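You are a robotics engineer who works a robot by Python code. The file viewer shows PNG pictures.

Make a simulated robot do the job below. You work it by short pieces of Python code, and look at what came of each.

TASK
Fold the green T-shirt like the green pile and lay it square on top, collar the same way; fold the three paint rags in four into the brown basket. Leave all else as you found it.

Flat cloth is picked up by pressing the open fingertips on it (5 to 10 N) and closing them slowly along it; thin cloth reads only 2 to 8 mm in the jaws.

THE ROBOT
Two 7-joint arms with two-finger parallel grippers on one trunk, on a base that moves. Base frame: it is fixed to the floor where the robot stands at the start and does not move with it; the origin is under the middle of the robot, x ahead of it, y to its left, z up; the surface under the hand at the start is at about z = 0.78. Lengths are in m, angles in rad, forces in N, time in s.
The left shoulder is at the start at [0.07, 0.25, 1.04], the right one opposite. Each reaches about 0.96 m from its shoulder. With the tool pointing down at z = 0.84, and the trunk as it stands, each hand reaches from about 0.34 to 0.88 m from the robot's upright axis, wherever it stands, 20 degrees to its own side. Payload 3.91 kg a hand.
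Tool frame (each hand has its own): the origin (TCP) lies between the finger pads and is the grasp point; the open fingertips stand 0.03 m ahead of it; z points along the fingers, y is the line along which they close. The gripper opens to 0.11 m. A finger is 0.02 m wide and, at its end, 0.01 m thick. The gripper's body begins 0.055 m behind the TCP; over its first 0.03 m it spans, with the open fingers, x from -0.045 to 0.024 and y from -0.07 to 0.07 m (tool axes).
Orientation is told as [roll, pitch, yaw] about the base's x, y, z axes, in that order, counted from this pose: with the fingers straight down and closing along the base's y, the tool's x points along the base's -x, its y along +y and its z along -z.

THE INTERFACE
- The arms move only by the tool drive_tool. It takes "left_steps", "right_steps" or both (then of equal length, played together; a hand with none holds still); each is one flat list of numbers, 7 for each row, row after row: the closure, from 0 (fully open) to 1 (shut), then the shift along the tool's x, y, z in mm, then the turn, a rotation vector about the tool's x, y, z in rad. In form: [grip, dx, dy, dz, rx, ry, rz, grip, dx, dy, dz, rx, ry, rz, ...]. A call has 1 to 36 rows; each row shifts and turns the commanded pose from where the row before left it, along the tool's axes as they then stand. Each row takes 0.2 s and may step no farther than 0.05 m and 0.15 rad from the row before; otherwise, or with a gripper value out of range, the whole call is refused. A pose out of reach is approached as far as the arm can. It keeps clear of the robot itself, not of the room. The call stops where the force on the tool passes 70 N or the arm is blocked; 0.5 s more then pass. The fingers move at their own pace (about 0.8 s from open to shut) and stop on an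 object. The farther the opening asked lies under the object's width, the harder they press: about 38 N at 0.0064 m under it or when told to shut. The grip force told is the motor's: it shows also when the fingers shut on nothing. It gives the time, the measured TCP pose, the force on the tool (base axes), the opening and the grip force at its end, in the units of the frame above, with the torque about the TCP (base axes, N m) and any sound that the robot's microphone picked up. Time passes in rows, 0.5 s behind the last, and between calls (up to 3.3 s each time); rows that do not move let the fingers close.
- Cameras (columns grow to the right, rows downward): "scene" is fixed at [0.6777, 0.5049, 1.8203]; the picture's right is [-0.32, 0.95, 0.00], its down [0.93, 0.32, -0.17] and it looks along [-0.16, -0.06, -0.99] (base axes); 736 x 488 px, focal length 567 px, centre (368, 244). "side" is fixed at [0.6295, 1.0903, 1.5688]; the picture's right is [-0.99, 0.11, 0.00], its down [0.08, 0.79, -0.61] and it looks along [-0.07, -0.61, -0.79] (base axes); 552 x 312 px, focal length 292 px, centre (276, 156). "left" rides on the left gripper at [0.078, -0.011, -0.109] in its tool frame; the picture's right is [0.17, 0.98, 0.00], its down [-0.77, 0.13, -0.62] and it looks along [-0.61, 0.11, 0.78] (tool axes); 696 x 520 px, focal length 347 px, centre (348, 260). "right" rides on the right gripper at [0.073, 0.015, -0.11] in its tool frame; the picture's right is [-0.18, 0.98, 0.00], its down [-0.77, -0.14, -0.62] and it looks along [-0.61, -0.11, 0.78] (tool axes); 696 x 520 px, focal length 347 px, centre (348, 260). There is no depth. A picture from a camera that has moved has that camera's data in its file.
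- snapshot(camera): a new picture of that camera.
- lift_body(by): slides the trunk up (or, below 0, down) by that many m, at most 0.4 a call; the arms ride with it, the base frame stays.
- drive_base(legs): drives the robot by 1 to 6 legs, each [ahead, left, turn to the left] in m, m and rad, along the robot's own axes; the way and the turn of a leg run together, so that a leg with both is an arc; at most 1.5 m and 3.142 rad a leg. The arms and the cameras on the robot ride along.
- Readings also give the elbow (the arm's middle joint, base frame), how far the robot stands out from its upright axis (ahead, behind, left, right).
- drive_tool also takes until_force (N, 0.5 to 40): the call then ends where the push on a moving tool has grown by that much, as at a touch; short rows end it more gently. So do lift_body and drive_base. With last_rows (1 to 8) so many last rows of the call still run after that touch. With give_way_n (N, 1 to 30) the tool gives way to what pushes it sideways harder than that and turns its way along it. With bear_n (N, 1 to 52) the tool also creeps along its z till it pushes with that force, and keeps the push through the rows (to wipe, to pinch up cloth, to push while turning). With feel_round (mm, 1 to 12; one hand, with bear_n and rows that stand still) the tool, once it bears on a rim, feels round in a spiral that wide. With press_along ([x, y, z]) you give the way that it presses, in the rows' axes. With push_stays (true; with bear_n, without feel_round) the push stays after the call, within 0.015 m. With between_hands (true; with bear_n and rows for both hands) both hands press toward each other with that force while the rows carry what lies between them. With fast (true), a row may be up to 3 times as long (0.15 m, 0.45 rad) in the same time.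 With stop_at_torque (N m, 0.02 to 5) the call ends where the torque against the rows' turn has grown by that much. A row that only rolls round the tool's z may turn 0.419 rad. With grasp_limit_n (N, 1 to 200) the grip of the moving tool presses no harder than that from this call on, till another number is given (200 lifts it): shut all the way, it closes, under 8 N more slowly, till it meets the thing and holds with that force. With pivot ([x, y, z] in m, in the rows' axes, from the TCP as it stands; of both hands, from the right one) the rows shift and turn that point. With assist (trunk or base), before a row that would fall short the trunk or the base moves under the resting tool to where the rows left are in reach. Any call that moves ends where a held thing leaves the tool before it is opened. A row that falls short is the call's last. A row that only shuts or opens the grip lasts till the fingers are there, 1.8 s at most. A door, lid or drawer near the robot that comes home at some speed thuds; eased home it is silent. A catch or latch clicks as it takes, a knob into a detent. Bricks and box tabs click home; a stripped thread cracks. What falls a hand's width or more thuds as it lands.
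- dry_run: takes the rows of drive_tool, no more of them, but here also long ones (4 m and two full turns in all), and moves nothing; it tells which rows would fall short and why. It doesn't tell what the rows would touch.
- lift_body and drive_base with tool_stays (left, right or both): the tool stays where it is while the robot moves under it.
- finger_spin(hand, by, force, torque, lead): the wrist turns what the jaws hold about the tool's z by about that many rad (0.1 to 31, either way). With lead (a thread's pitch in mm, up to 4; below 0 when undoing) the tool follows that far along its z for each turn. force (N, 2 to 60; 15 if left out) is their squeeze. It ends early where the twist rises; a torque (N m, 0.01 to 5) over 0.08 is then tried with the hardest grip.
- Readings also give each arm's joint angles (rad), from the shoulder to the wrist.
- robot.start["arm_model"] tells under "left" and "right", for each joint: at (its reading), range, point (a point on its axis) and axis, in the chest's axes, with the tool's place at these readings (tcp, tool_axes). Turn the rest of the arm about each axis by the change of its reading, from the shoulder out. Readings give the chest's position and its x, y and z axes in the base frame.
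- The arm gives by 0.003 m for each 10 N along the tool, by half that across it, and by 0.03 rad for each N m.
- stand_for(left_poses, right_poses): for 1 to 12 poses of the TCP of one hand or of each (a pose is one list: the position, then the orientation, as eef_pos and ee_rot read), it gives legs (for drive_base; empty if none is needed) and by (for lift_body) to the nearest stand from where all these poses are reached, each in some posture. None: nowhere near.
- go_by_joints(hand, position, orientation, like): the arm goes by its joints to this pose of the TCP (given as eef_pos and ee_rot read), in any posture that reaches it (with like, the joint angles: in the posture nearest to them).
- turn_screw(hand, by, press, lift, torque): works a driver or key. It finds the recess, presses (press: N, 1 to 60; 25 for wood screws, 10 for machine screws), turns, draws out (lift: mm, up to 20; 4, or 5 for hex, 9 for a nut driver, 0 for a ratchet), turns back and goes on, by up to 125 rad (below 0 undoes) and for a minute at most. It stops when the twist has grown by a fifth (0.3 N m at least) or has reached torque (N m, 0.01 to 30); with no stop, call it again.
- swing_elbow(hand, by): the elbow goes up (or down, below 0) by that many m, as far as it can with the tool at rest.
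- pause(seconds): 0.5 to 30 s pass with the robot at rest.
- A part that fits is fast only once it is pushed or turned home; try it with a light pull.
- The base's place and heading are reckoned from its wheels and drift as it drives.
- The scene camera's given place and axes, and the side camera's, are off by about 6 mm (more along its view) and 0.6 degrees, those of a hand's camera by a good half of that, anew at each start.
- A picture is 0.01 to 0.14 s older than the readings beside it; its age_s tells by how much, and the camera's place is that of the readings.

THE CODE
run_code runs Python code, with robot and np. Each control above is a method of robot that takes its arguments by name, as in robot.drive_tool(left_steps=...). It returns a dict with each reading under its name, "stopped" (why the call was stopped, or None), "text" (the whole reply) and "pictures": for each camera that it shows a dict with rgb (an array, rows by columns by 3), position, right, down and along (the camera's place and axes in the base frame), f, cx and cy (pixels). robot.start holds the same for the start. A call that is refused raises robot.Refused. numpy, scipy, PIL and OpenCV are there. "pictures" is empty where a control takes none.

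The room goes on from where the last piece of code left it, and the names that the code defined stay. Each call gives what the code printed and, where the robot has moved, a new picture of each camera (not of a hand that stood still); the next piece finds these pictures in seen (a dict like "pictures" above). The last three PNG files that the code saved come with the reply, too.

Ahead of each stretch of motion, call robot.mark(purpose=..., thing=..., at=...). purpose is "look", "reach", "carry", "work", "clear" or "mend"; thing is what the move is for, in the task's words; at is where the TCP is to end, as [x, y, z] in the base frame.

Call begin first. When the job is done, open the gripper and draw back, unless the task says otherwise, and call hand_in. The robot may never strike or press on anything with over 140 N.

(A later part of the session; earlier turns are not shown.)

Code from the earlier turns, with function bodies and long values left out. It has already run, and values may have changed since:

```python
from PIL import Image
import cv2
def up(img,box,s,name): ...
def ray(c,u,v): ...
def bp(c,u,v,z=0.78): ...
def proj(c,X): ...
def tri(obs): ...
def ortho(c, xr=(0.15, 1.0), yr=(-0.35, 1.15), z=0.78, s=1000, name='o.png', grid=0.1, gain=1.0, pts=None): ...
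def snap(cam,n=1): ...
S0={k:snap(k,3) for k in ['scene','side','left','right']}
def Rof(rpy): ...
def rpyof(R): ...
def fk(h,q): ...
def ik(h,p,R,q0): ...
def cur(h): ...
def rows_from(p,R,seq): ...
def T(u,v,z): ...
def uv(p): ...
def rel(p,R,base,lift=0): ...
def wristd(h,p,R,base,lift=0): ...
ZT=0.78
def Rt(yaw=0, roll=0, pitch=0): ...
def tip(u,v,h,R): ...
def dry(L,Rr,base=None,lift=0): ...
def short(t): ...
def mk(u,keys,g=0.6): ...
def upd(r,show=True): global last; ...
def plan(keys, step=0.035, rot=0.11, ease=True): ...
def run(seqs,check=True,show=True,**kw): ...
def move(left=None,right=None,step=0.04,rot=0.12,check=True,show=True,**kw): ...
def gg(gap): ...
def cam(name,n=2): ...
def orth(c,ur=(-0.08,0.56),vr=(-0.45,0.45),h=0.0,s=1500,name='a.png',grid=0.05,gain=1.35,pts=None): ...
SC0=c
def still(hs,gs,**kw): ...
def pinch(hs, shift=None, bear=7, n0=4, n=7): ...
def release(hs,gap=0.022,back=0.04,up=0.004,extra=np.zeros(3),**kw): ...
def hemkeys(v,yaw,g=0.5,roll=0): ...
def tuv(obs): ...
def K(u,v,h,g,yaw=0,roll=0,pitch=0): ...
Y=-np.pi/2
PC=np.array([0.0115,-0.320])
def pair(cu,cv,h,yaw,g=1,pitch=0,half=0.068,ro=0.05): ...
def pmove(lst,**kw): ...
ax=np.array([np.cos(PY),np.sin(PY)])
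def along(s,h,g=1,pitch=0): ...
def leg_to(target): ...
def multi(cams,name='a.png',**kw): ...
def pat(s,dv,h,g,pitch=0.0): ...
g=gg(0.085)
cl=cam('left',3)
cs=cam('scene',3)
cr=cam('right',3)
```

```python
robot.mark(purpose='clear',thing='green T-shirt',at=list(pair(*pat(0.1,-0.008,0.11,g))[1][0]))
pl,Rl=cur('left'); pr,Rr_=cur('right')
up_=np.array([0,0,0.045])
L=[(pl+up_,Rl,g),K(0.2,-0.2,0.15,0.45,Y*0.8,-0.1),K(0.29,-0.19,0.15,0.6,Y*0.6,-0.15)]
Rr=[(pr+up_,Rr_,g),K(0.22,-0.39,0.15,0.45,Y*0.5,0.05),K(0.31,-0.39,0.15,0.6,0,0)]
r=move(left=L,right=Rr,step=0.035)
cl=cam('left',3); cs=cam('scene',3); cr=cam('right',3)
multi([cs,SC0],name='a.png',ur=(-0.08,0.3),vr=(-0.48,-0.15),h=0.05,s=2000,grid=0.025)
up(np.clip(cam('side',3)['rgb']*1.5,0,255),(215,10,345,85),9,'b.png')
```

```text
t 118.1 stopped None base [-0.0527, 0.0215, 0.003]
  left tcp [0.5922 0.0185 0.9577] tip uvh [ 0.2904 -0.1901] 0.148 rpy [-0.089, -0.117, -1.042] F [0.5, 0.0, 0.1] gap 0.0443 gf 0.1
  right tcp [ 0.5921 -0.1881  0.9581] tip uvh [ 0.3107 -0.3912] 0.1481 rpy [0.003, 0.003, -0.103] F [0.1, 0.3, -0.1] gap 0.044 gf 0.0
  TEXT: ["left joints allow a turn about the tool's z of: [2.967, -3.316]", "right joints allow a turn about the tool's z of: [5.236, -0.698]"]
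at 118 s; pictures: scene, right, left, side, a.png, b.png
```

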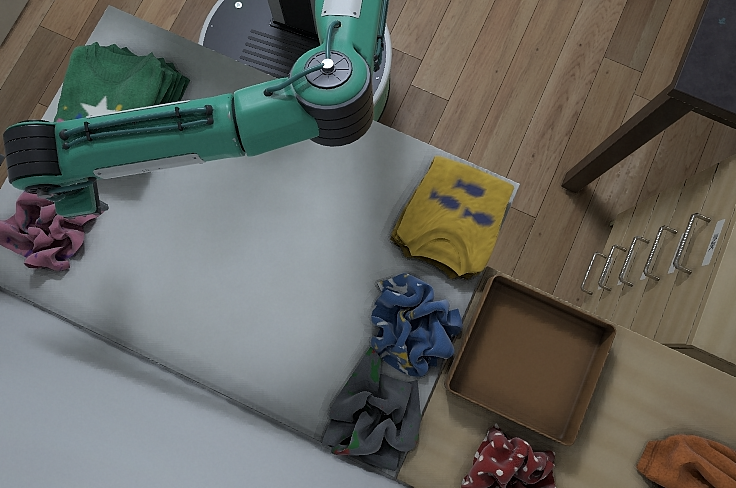

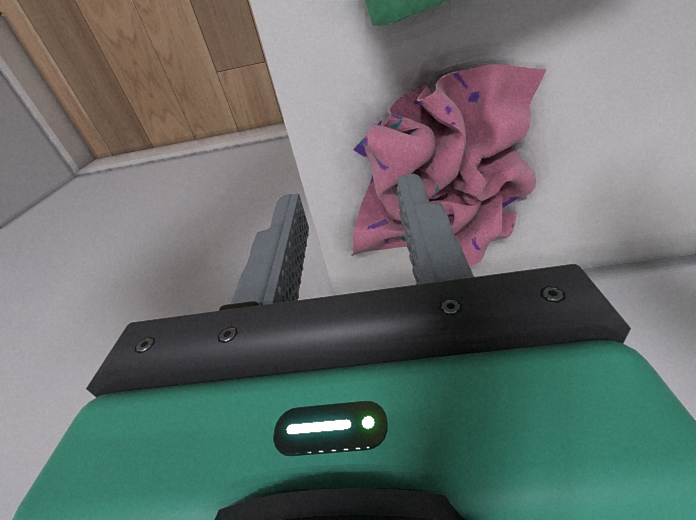

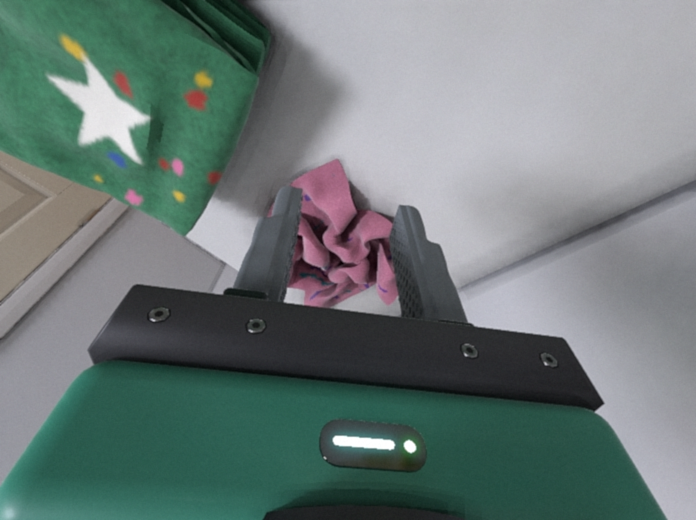

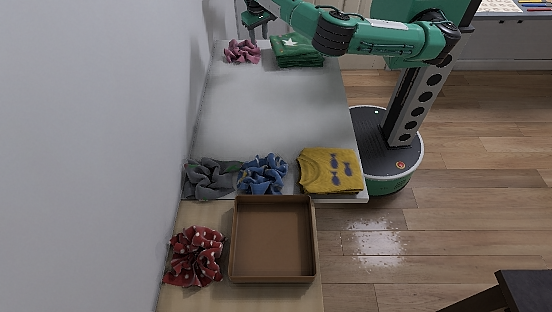

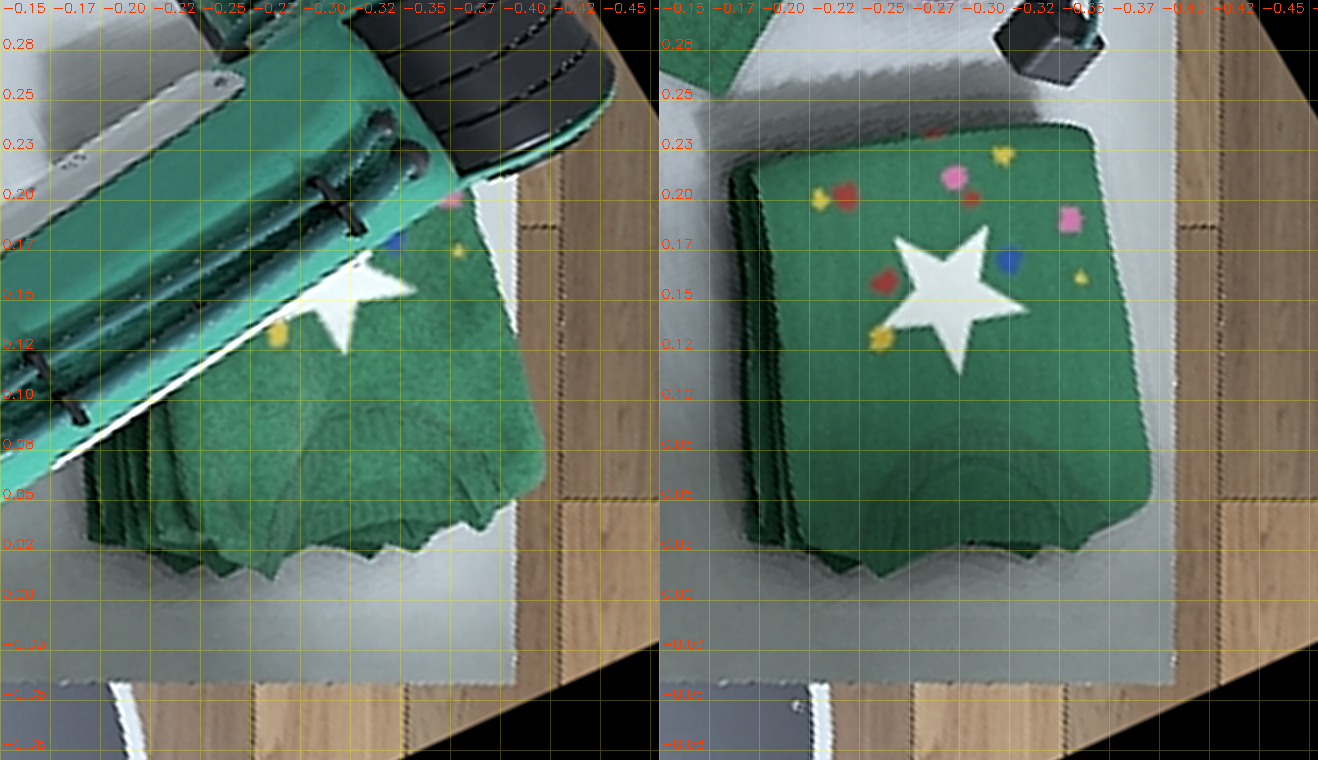

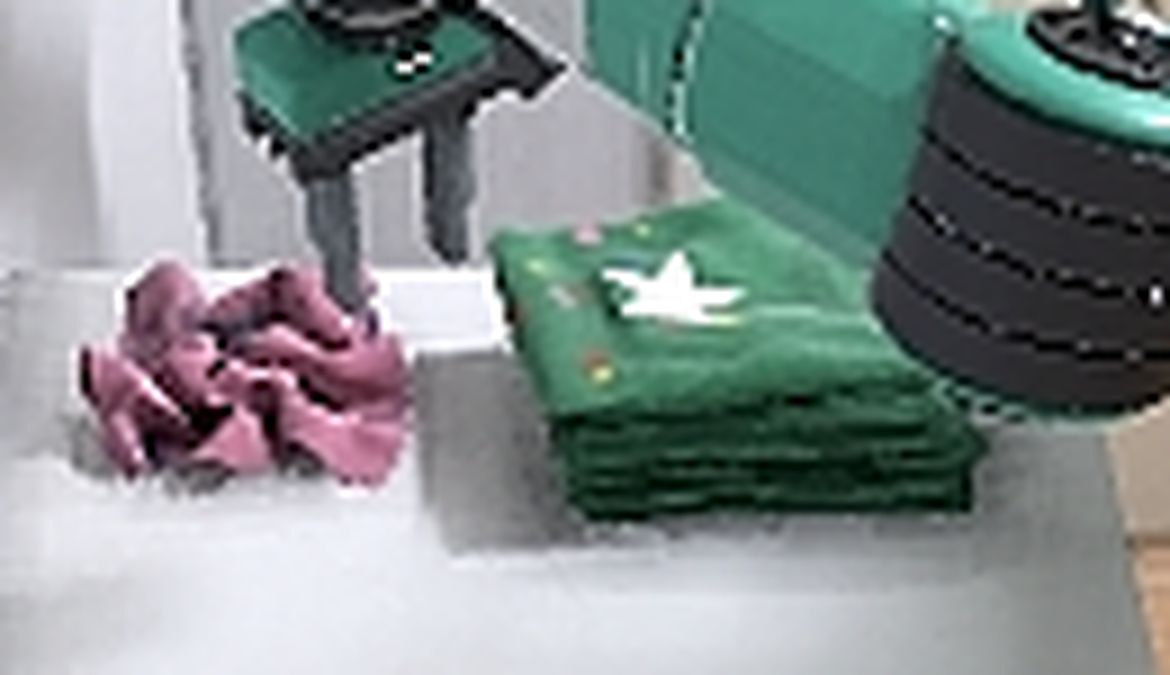

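```python
def zoom(c,box,s,name,gain=1.3,tick=20):
    im=Image.fromarray(np.clip(c['rgb']*gain,0,255).astype(np.uint8)).crop(box)
    im=np.array(im.resize((int(im.width*s),int(im.height*s)),Image.LANCZOS))
    for x in range(-(-box[0]//tick)*tick,box[2],tick):
        q=int((x-box[0]+0.5)*s); cv2.line(im,(q,0),(q,8),(255,255,0),1); cv2.putText(im,str(x),(q+2,20),0,0.45,(255,255,0),1)
    for y in range(-(-box[1]//tick)*tick,box[3],tick):
        q=int((y-box[1]+0.5)*s); cv2.line(im,(0,q),(8,q),(255,255,0),1); cv2.putText(im,str(y),(10,q+4),0,0.45,(255,255,0),1)
    Image.fromarray(im).save(name)
zoom(cr,(330,50,570,280),5,'a.png')
zoom(cl,(250,140,430,320),6,'b.png')
zoom(S0['right'],(10,0,310,250),4,'c.png')
```

```text
at 118 s; pictures: a.png, b.png, c.png
```

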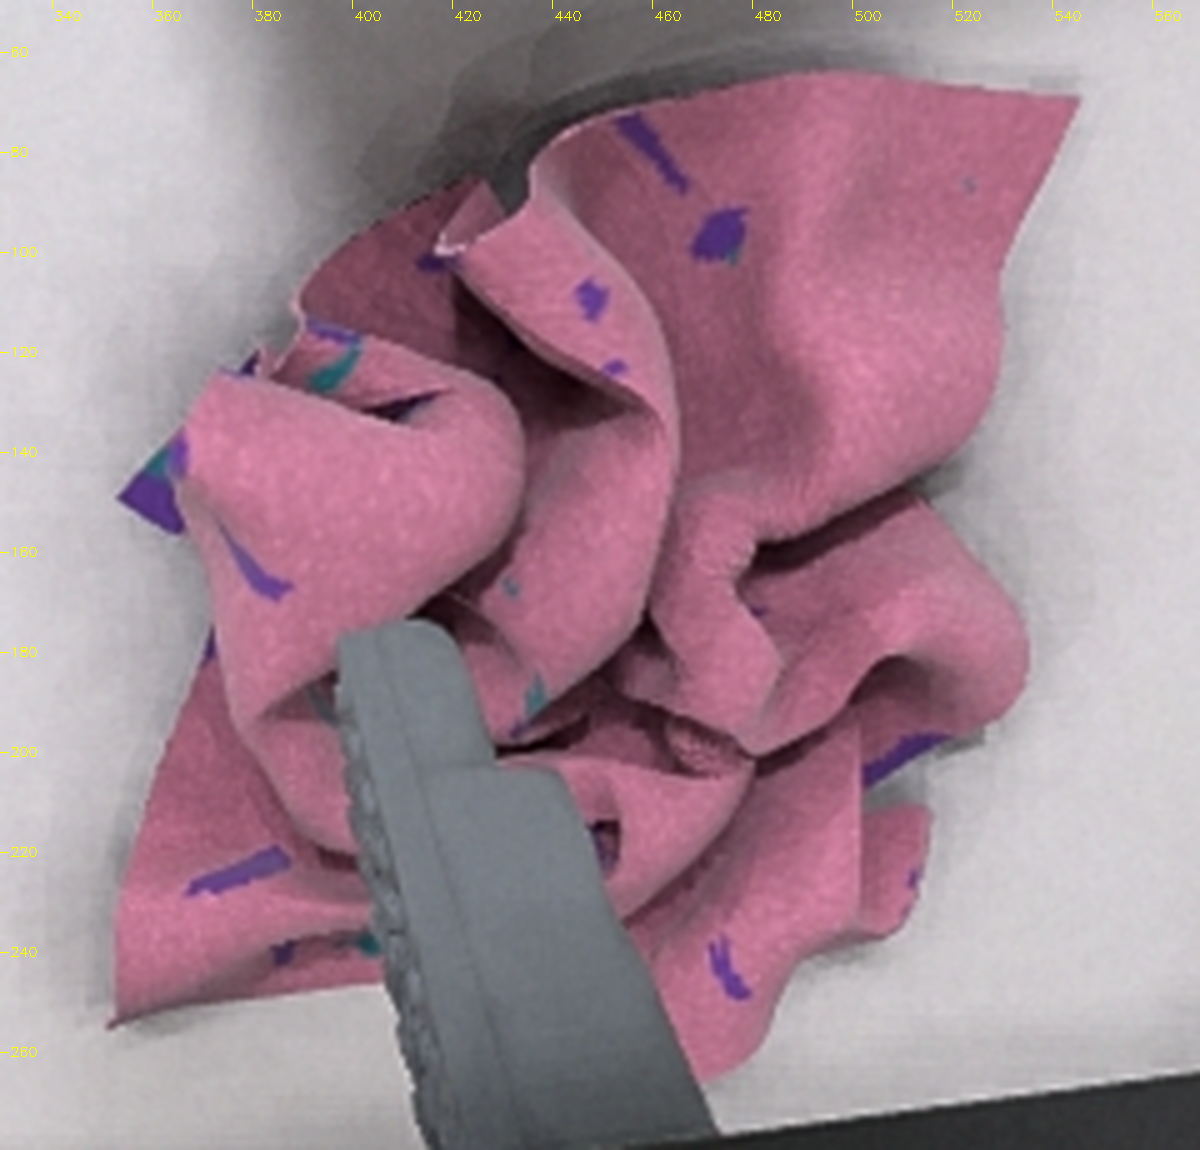

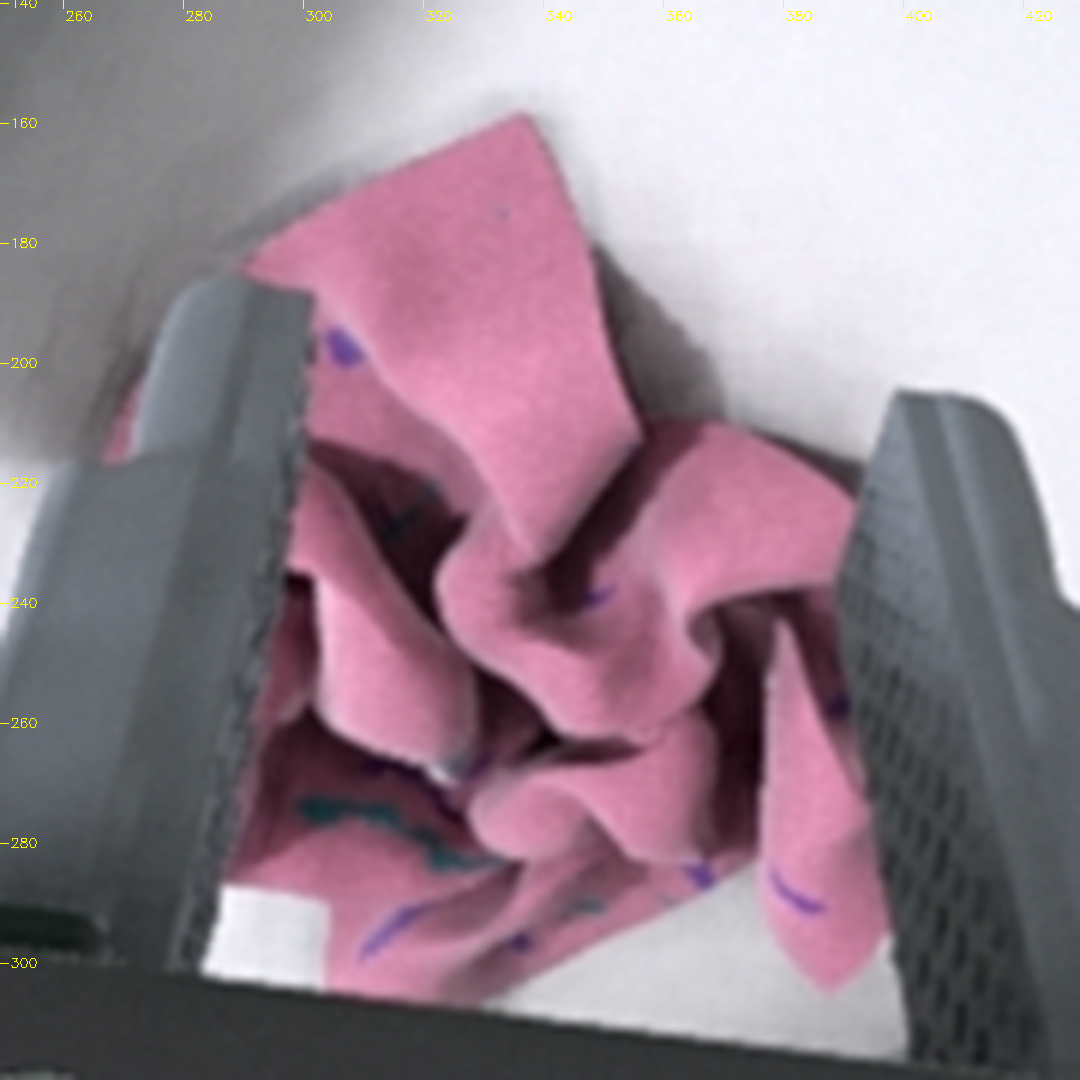

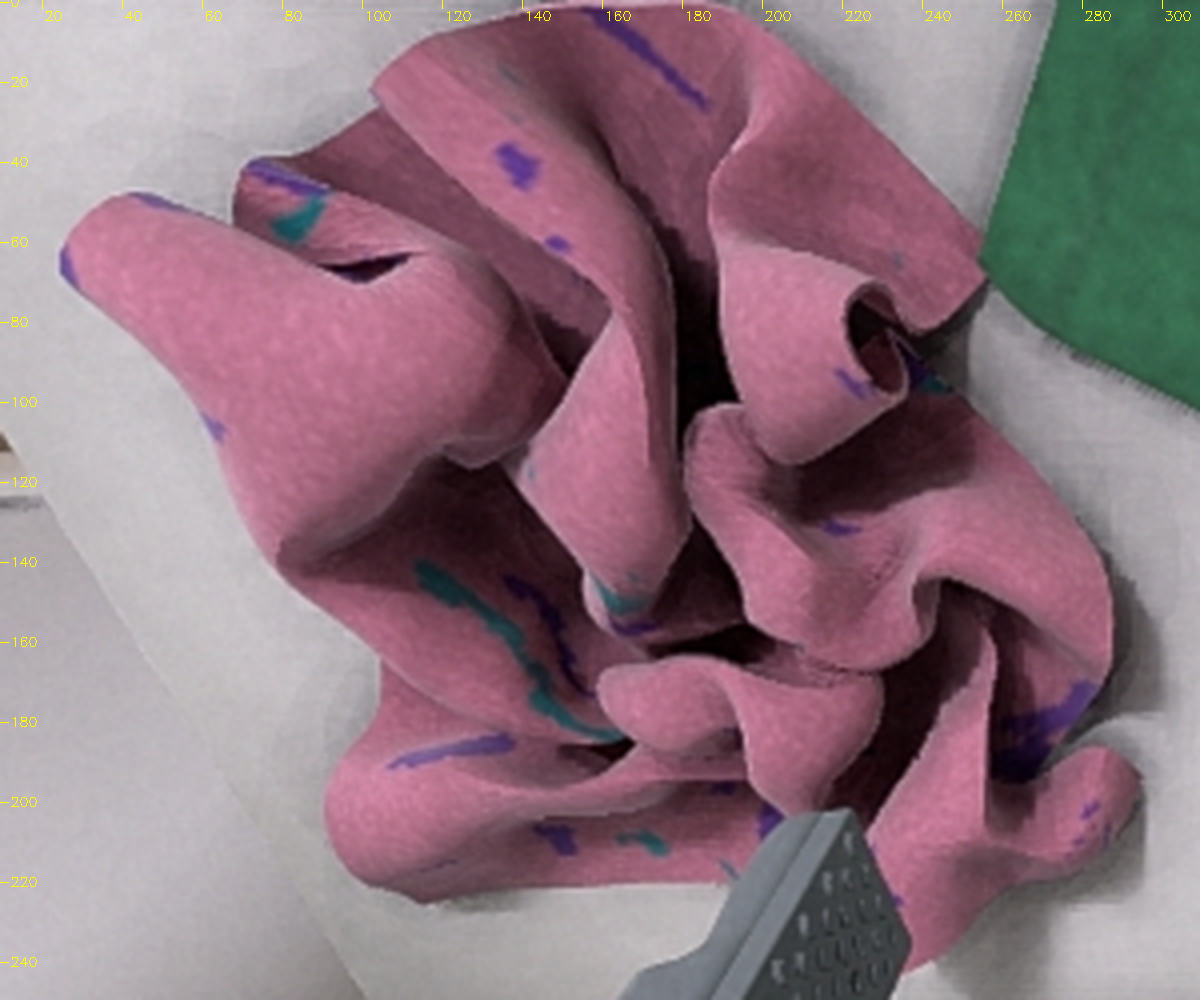

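```python
def buv(c,x,y,h=0.002): return np.round(uv(bp(c,x,y,ZT+h)),4)
print('A',buv(cr,545,69),buv(cl,337,158.5),'edges',buv(cr,520,67),buv(cr,533,93))
print('B',buv(cr,353,149),'edges',buv(cr,366,135),buv(cr,366,156))
print('C',buv(cr,351,255))
c0=S0['right']
print('lobe purple right',tuv([(cr,365.5,141),(c0,26,66)]))
print('lobe purple near',tuv([(cr,377,124),(c0,48,50)]))
print('teal',tuv([(cr,397,124),(c0,84,55)]))
multi([cr,cl,cs],name='a.png',ur=(0.25,0.5),vr=(-0.46,-0.2),h=0.002,s=2500,grid=0.025)
```

```text
A [ 0.3087 -0.2448] [ 0.3069 -0.2437] edges [ 0.3039 -0.2632] [ 0.3242 -0.2513]
B [ 0.3417 -0.3952] edges [ 0.3321 -0.3825] [ 0.3498 -0.3853]
C [ 0.4526 -0.4171]
lobe purple right (array([ 0.324 , -0.3829,  0.0358]), [array([ 0.2, -1.5]), array([0.2, 2. ])])
lobe purple near (array([ 0.3174, -0.3729,  0.0252]), [array([ 0.1, -0.5]), array([0.1, 0.7])])
teal (array([ 0.3223, -0.3577,  0.0184]), [array([ 0.1, -0.6]), array([0.1, 0.8])])
at 118 s; pictures: a.png
```

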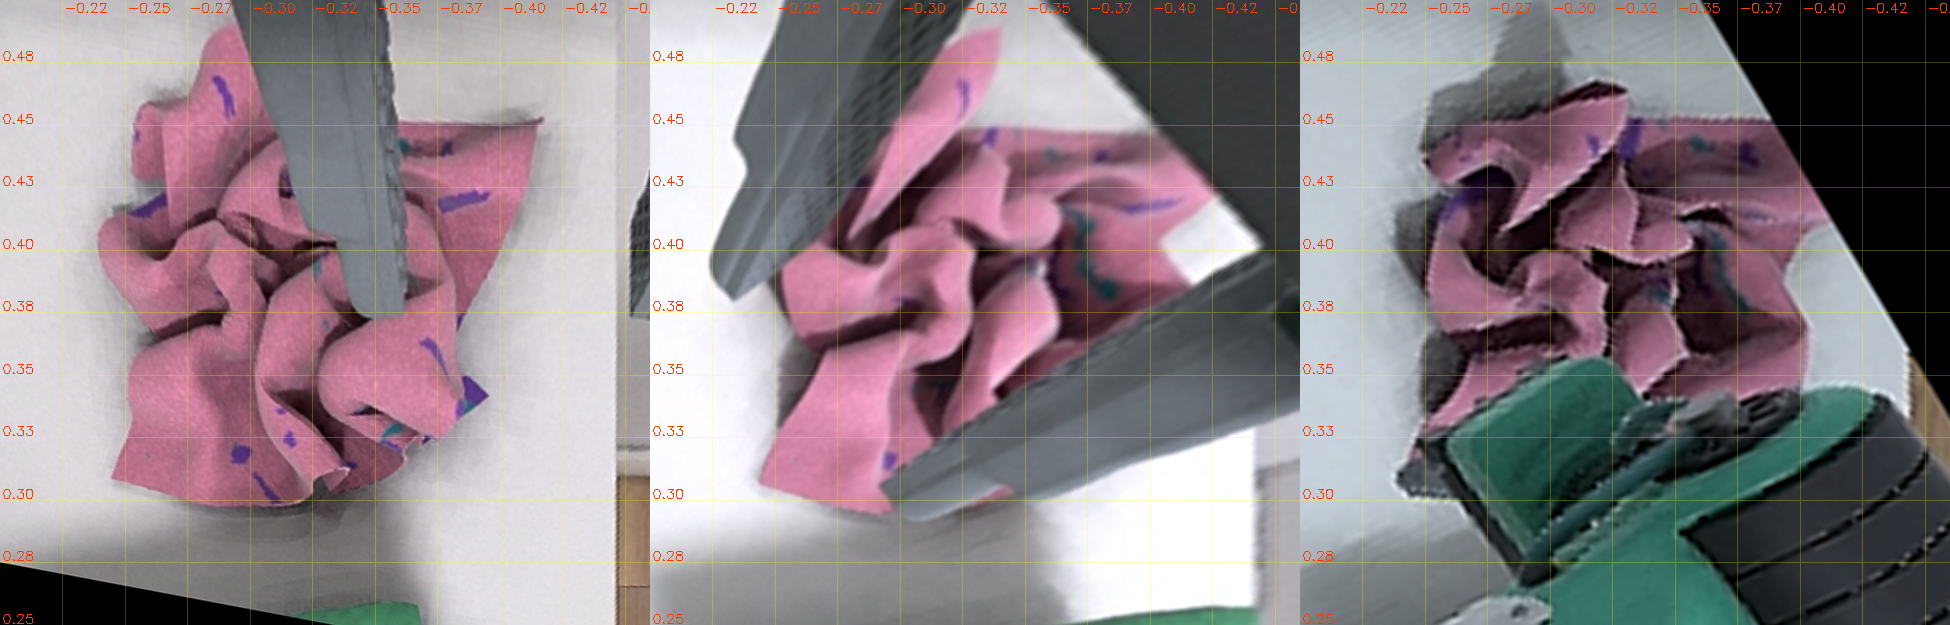

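```python
g=gg(0.03); ya=-1.12
robot.mark(purpose='reach',thing='pink paint rag',at=list(K(0.3185,-0.265,0.002,g,ya)[0]))
L=[K(0.312,-0.245,0.08,g,ya,-0.04),K(0.3185,-0.265,0.035,g,ya),K(0.3185,-0.265,0.006,g,ya)]
Rr=[K(0.27,-0.45,0.16,0.6,0,0.2),K(0.25,-0.47,0.16,0.6,0,0.3),K(0.25,-0.47,0.16,0.6,0,0.3)]
move(left=L,right=Rr,step=0.03)
zoom(cam('left',2),(200,80,500,320),3,'a.png')
r=pinch(['left'],n=6)
```

```text
t 120.0 stopped None base [-0.0527, 0.0215, 0.003]
  left tcp [ 0.6125 -0.0637  0.817 ] tip uvh [ 0.3189 -0.2655] 0.007 rpy [0.004, -0.001, -1.216] F [0.3, -0.1, 0.1] gap 0.0298 gf 0.1
  right tcp [ 0.5228 -0.2695  0.9693] tip uvh [ 0.2498 -0.4704] 0.1606 rpy [0.295, 0.005, -0.101] F [0.2, -0.1, -0.4] gap 0.044 gf 0.1
  TEXT: ["left joints allow a turn about the tool's z of: [2.793, -3.142]", "right joints allow a turn about the tool's z of: [5.585, -0.698]"]
pressed 0 [('left', [-0.5, -1.0, 8.4], np.float64(0.0026))]
t 123.7 stopped None base [-0.0527, 0.0215, 0.003]
  left tcp [ 0.6125 -0.064   0.8127] tip uvh [ 0.319  -0.2658] 0.0027 rpy [0.005, -0.002, -1.215] F [0.0, 0.2, 6.9] gap 0.0 gf 29.4
  right tcp [ 0.5228 -0.2692  0.9694] tip uvh [ 0.2497 -0.4701] 0.1607 rpy [0.295, 0.005, -0.101] F [0.3, 0.1, 0.3] gap 0.044 gf 0.0
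  TEXT: ["left joints allow a turn about the tool's z of: [2.793, -3.142]"]
at 124 s; pictures: scene, right, left, side, a.png
```

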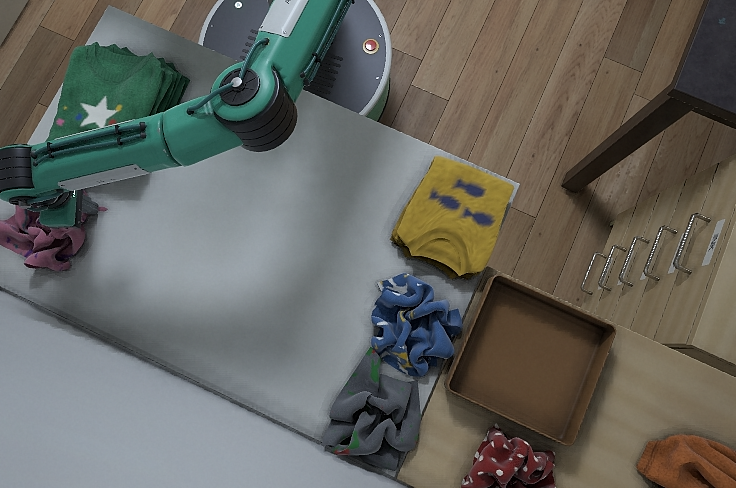

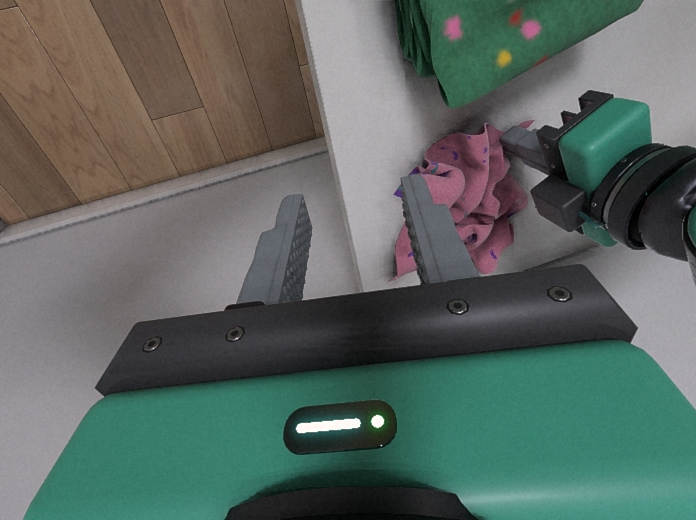

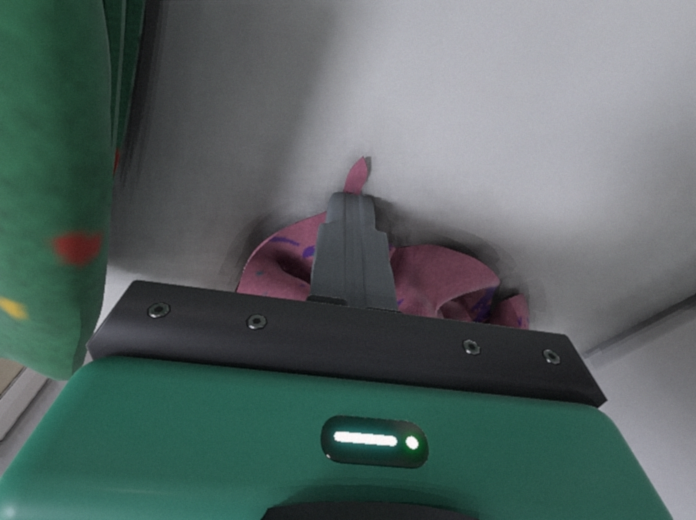

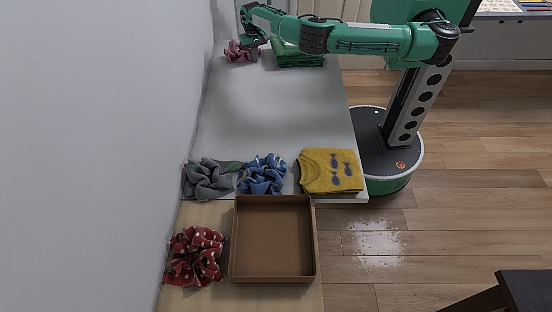

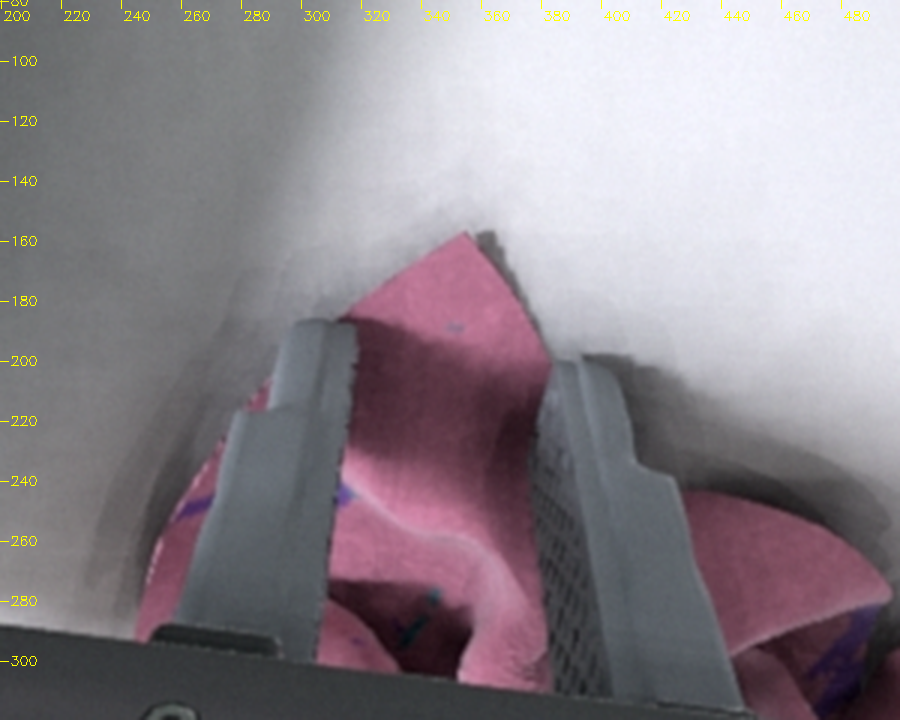

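```python
robot.mark(purpose='carry',thing='pink paint rag',at=list(K(0.33,-0.22,0.3,1,ya)[0]))
r=move(left=[K(0.319,-0.264,0.02,1,ya),K(0.32,-0.255,0.06,1,ya)],step=0.02)
```

```text
t 125.1 stopped None base [-0.0526, 0.0215, 0.003]
  left tcp [ 0.6146 -0.0527  0.8667] tip uvh [ 0.3197 -0.2544] 0.0567 rpy [-0.005, 0.0, -1.215] F [0.0, -0.1, 0.2] gap 0.0 gf 30.2
  right tcp [ 0.5226 -0.2696  0.9688] tip uvh [ 0.2497 -0.4705] 0.1601 rpy [0.298, 0.0, -0.101] F [-0.1, 0.0, -0.2] gap 0.044 gf 0.0
  TEXT: ["left joints allow a turn about the tool's z of: [2.793, -3.491]"]
at 125 s; pictures: scene, left, side
```

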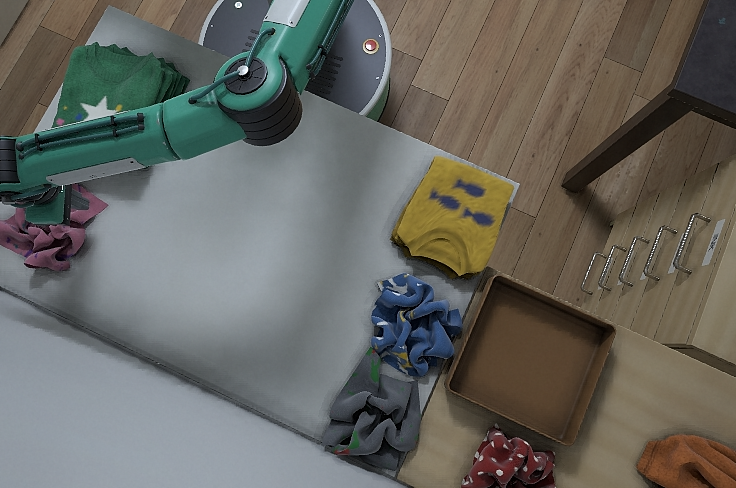

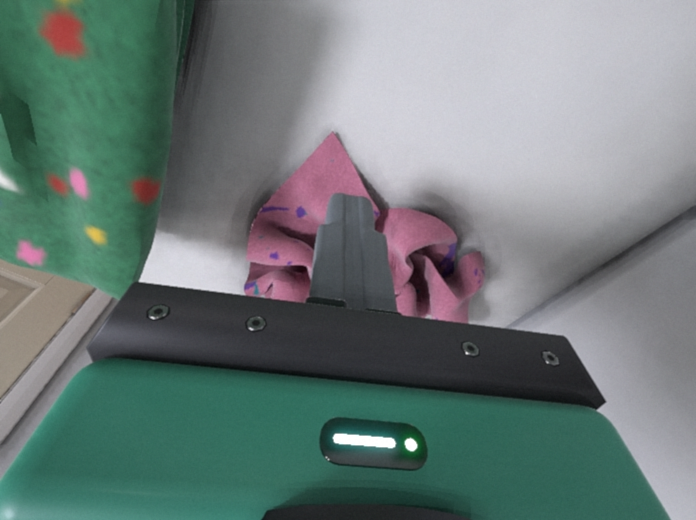

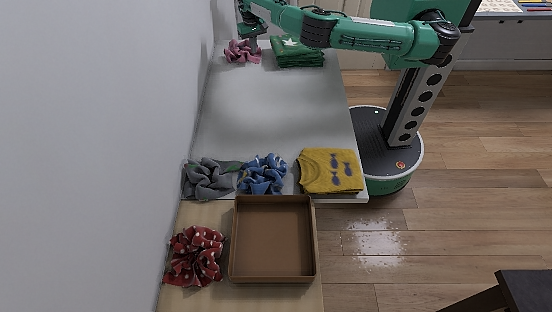

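```python
cl=cam('left',3); cs=cam('scene',3); cr=cam('right',3)
multi([cl,cs,cr],name='a.png',ur=(0.25,0.5),vr=(-0.46,-0.2),h=0.002,s=2500,grid=0.025)
print(buv(cl,334,131),buv(cl,280,190),buv(cl,370,190))
```

```text
[ 0.3009 -0.2432] [ 0.2942 -0.2929] [ 0.3396 -0.2599]
at 125 s; pictures: a.png
```

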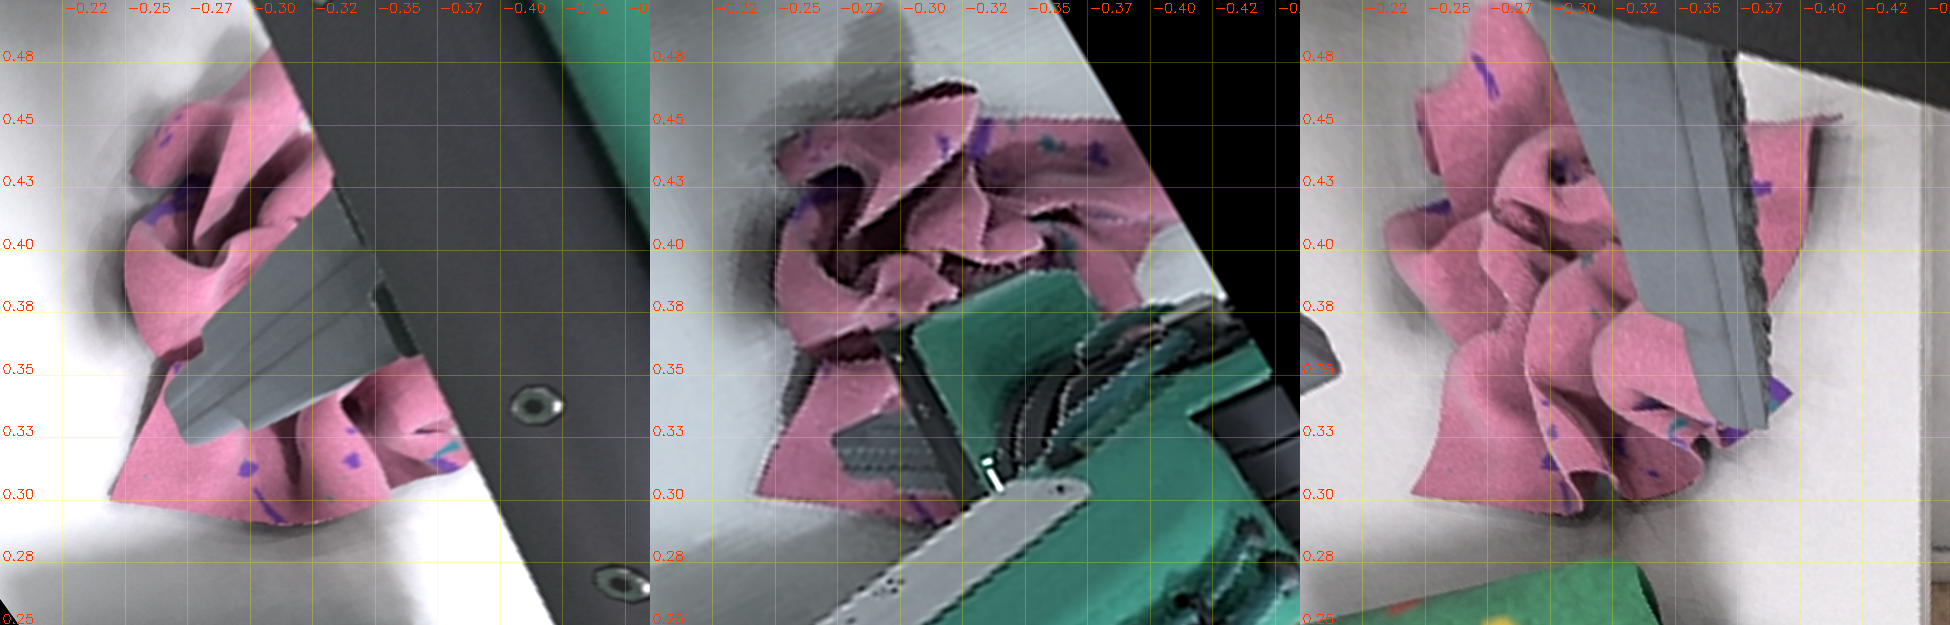

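```python
g=gg(0.048); ya=-1.06
robot.mark(purpose='mend',thing='pink paint rag',at=list(K(0.3215,-0.277,0.002,g,ya)[0]))
move(left=[K(0.321,-0.272,0.05,g,ya),K(0.3215,-0.277,0.03,g,ya),K(0.3215,-0.277,0.006,g,ya)],step=0.015)
zoom(cam('left',2),(200,80,500,320),3,'a.png')
r=pinch(['left'],n=8)
```

```text
t 126.7 stopped None base [-0.0526, 0.0215, 0.003]
  left tcp [ 0.6136 -0.0758  0.8159] tip uvh [ 0.3211 -0.2773] 0.0059 rpy [0.002, 0.002, -1.166] F [0.0, 0.0, 0.3] gap 0.0484 gf 0.0
  right tcp [ 0.5227 -0.2694  0.9694] tip uvh [ 0.2498 -0.4703] 0.1607 rpy [0.298, 0.0, -0.101] F [0.2, 0.3, 0.0] gap 0.044 gf 0.0
  TEXT: ["left joints allow a turn about the tool's z of: [2.793, -3.142]"]
pressed 0 [('left', [-0.4, 1.1, 7.1], np.float64(0.0039))]
t 132.0 stopped None base [-0.0526, 0.0215, 0.003]
  left tcp [ 0.6142 -0.0757  0.8139] tip uvh [ 0.3219 -0.2774] 0.0039 rpy [0.006, -0.007, -1.162] F [0.7, -0.5, 6.7] gap 0.0022 gf 38.2
  right tcp [ 0.5225 -0.2694  0.9695] tip uvh [ 0.2496 -0.4703] 0.1608 rpy [0.298, 0.0, -0.101] F [0.2, -0.4, 0.0] gap 0.044 gf 0.1
  TEXT: ["left joints allow a turn about the tool's z of: [2.793, -3.142]"]
at 132 s; pictures: scene, left, side, a.png
```

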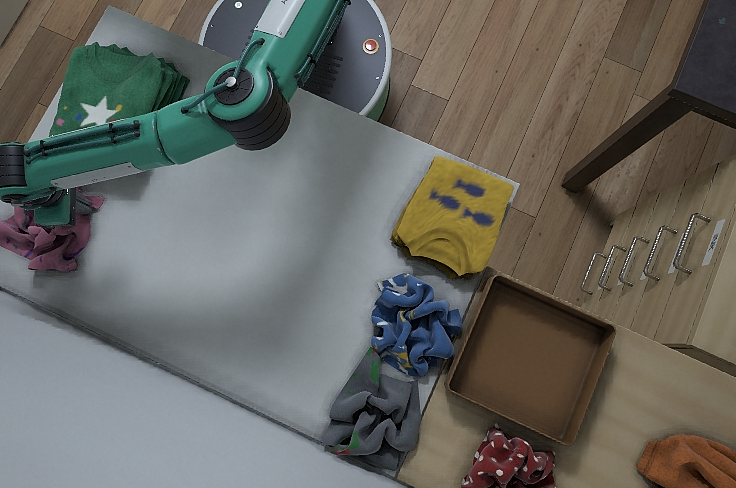

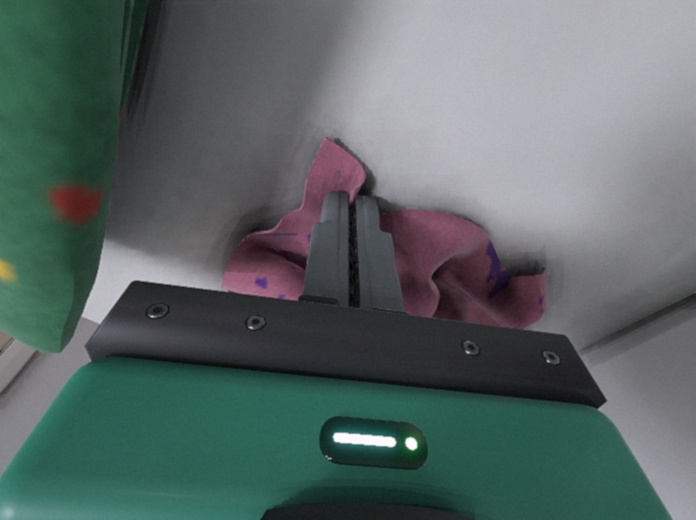

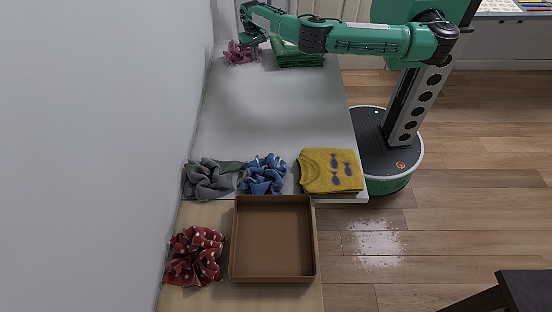

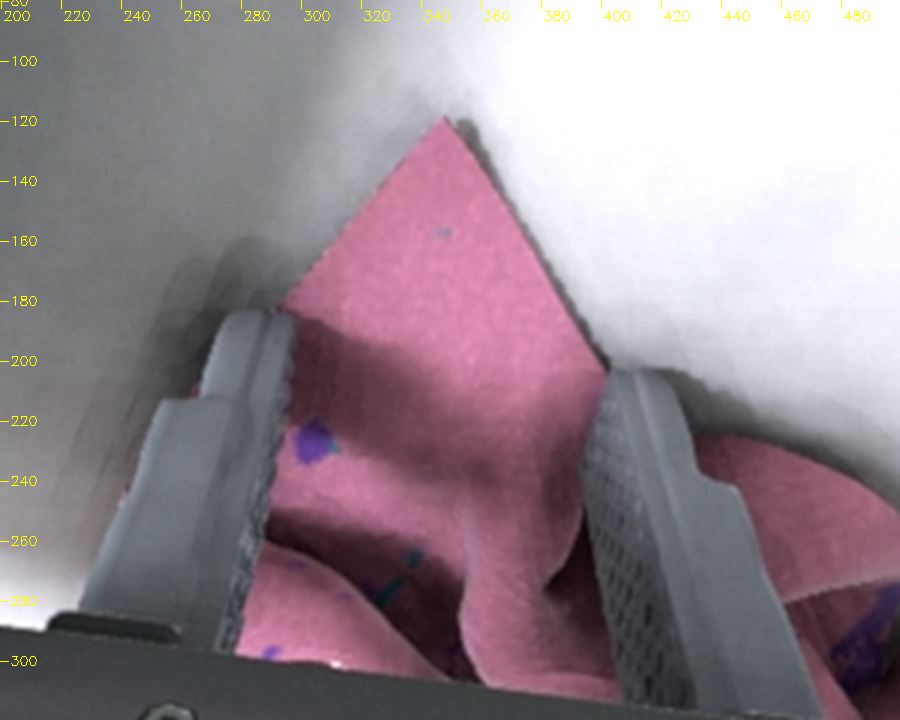

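```python
robot.mark(purpose='carry',thing='pink paint rag',at=list(K(0.34,-0.17,0.27,1,-1.3)[0]))
r=move(left=[K(0.323,-0.275,0.04,1,ya),K(0.332,-0.235,0.17,1,-1.2),K(0.34,-0.17,0.27,1,-1.35,-0.15)],step=0.028)
cl=cam('left',3); cs=cam('scene',3); cr=cam('right',3)
zoom(cr,(330,30,696,300),3.5,'a.png')
zoom(cam('side',3),(190,0,330,100),8,'b.png')
```

```text
t 134.8 stopped None base [-0.0527, 0.0215, 0.003]
  left tcp [0.6458 0.0334 1.077 ] tip uvh [ 0.3422 -0.1701] 0.2673 rpy [-0.038, -0.145, -1.444] F [-0.2, 0.2, 0.1] gap 0.0019 gf 37.7
  right tcp [ 0.5228 -0.2693  0.9694] tip uvh [ 0.2499 -0.4701] 0.1607 rpy [0.298, 0.0, -0.101] F [-0.2, -0.1, 0.0] gap 0.044 gf 0.0
  TEXT: ["left joints allow a turn about the tool's z of: [2.443, -3.84]"]
at 137 s; pictures: scene, left, side, a.png, b.png
```

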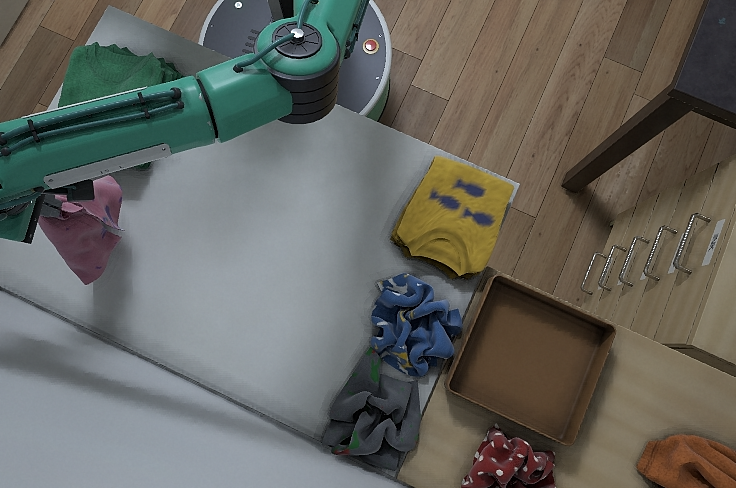

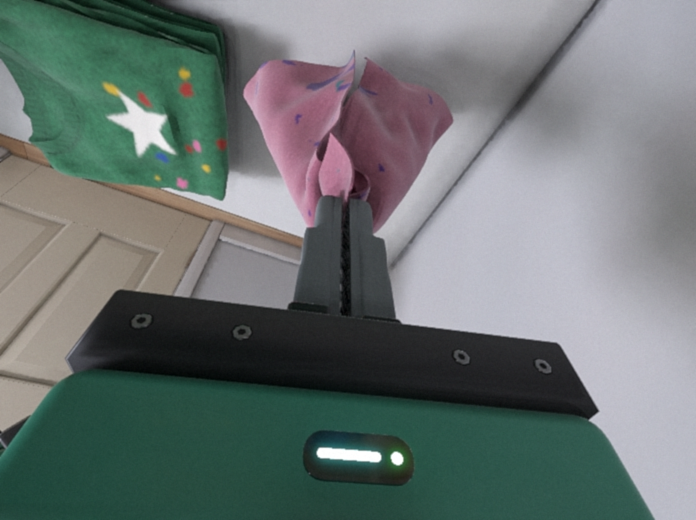

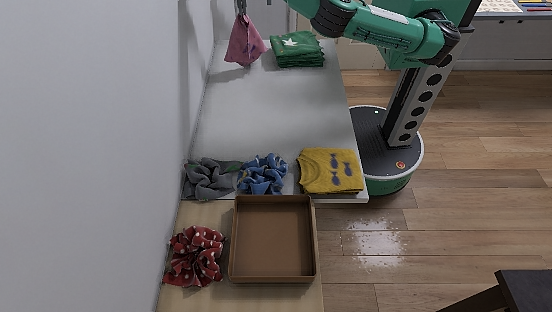

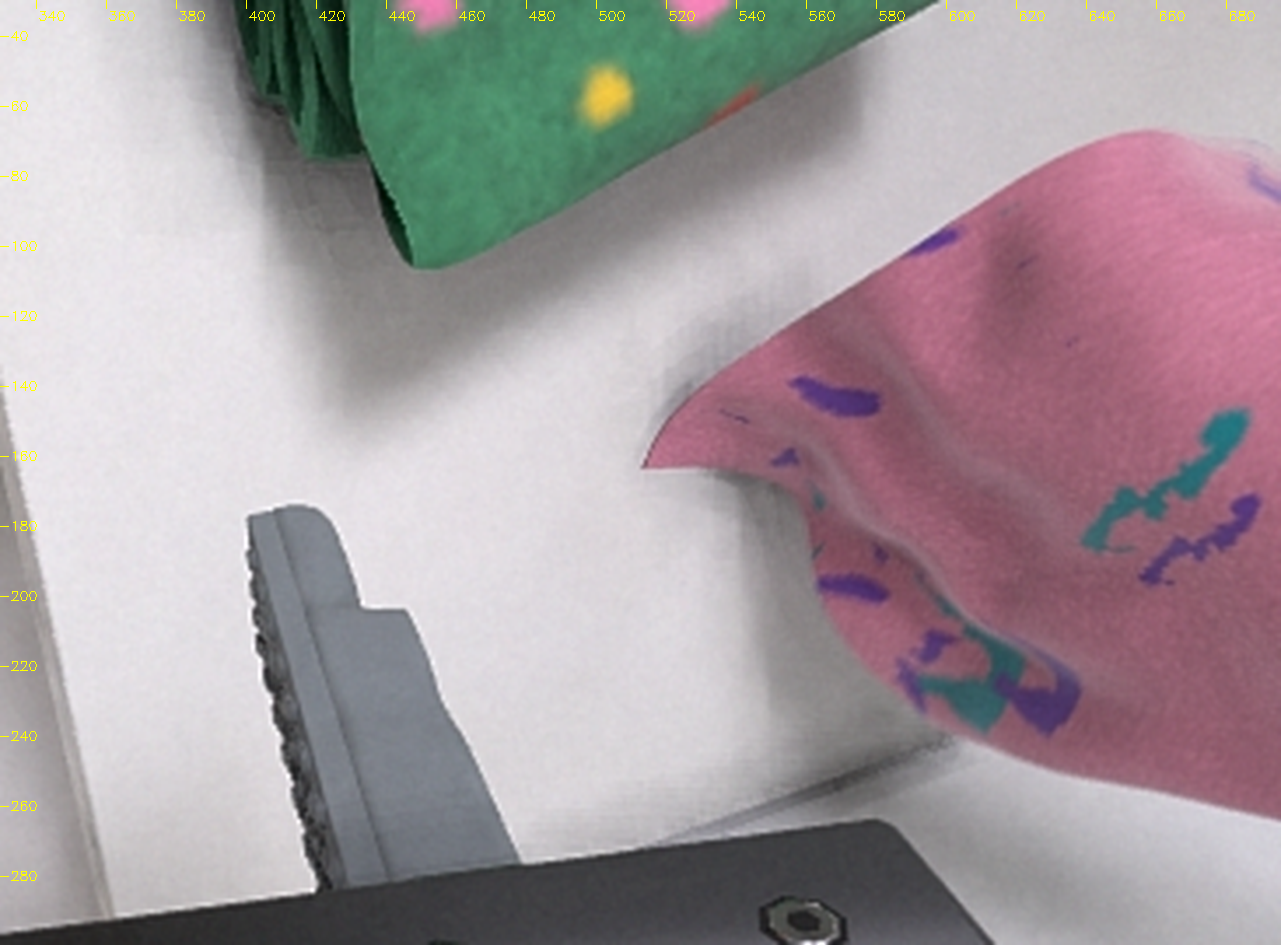

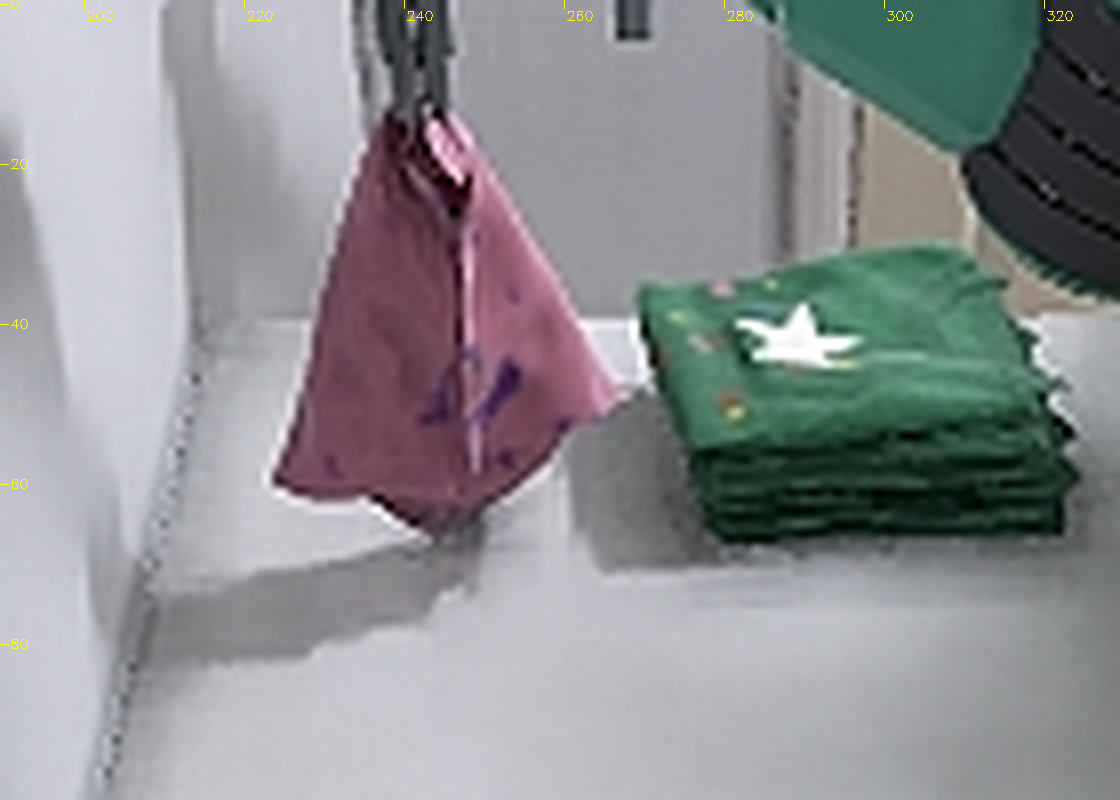

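```python
cl=cam('left',3); cs=cam('scene',3); cd=cam('side',3)
zoom(cl,(230,30,470,230),5,'a.png',gain=1.15)
zoom(cs,(20,160,150,300),7,'b.png',gain=1.6,tick=10)
zoom(cd,(215,5,275,75),12,'c.png',gain=1.6,tick=10)
```

```text
at 138 s; pictures: a.png, b.png, c.png
```

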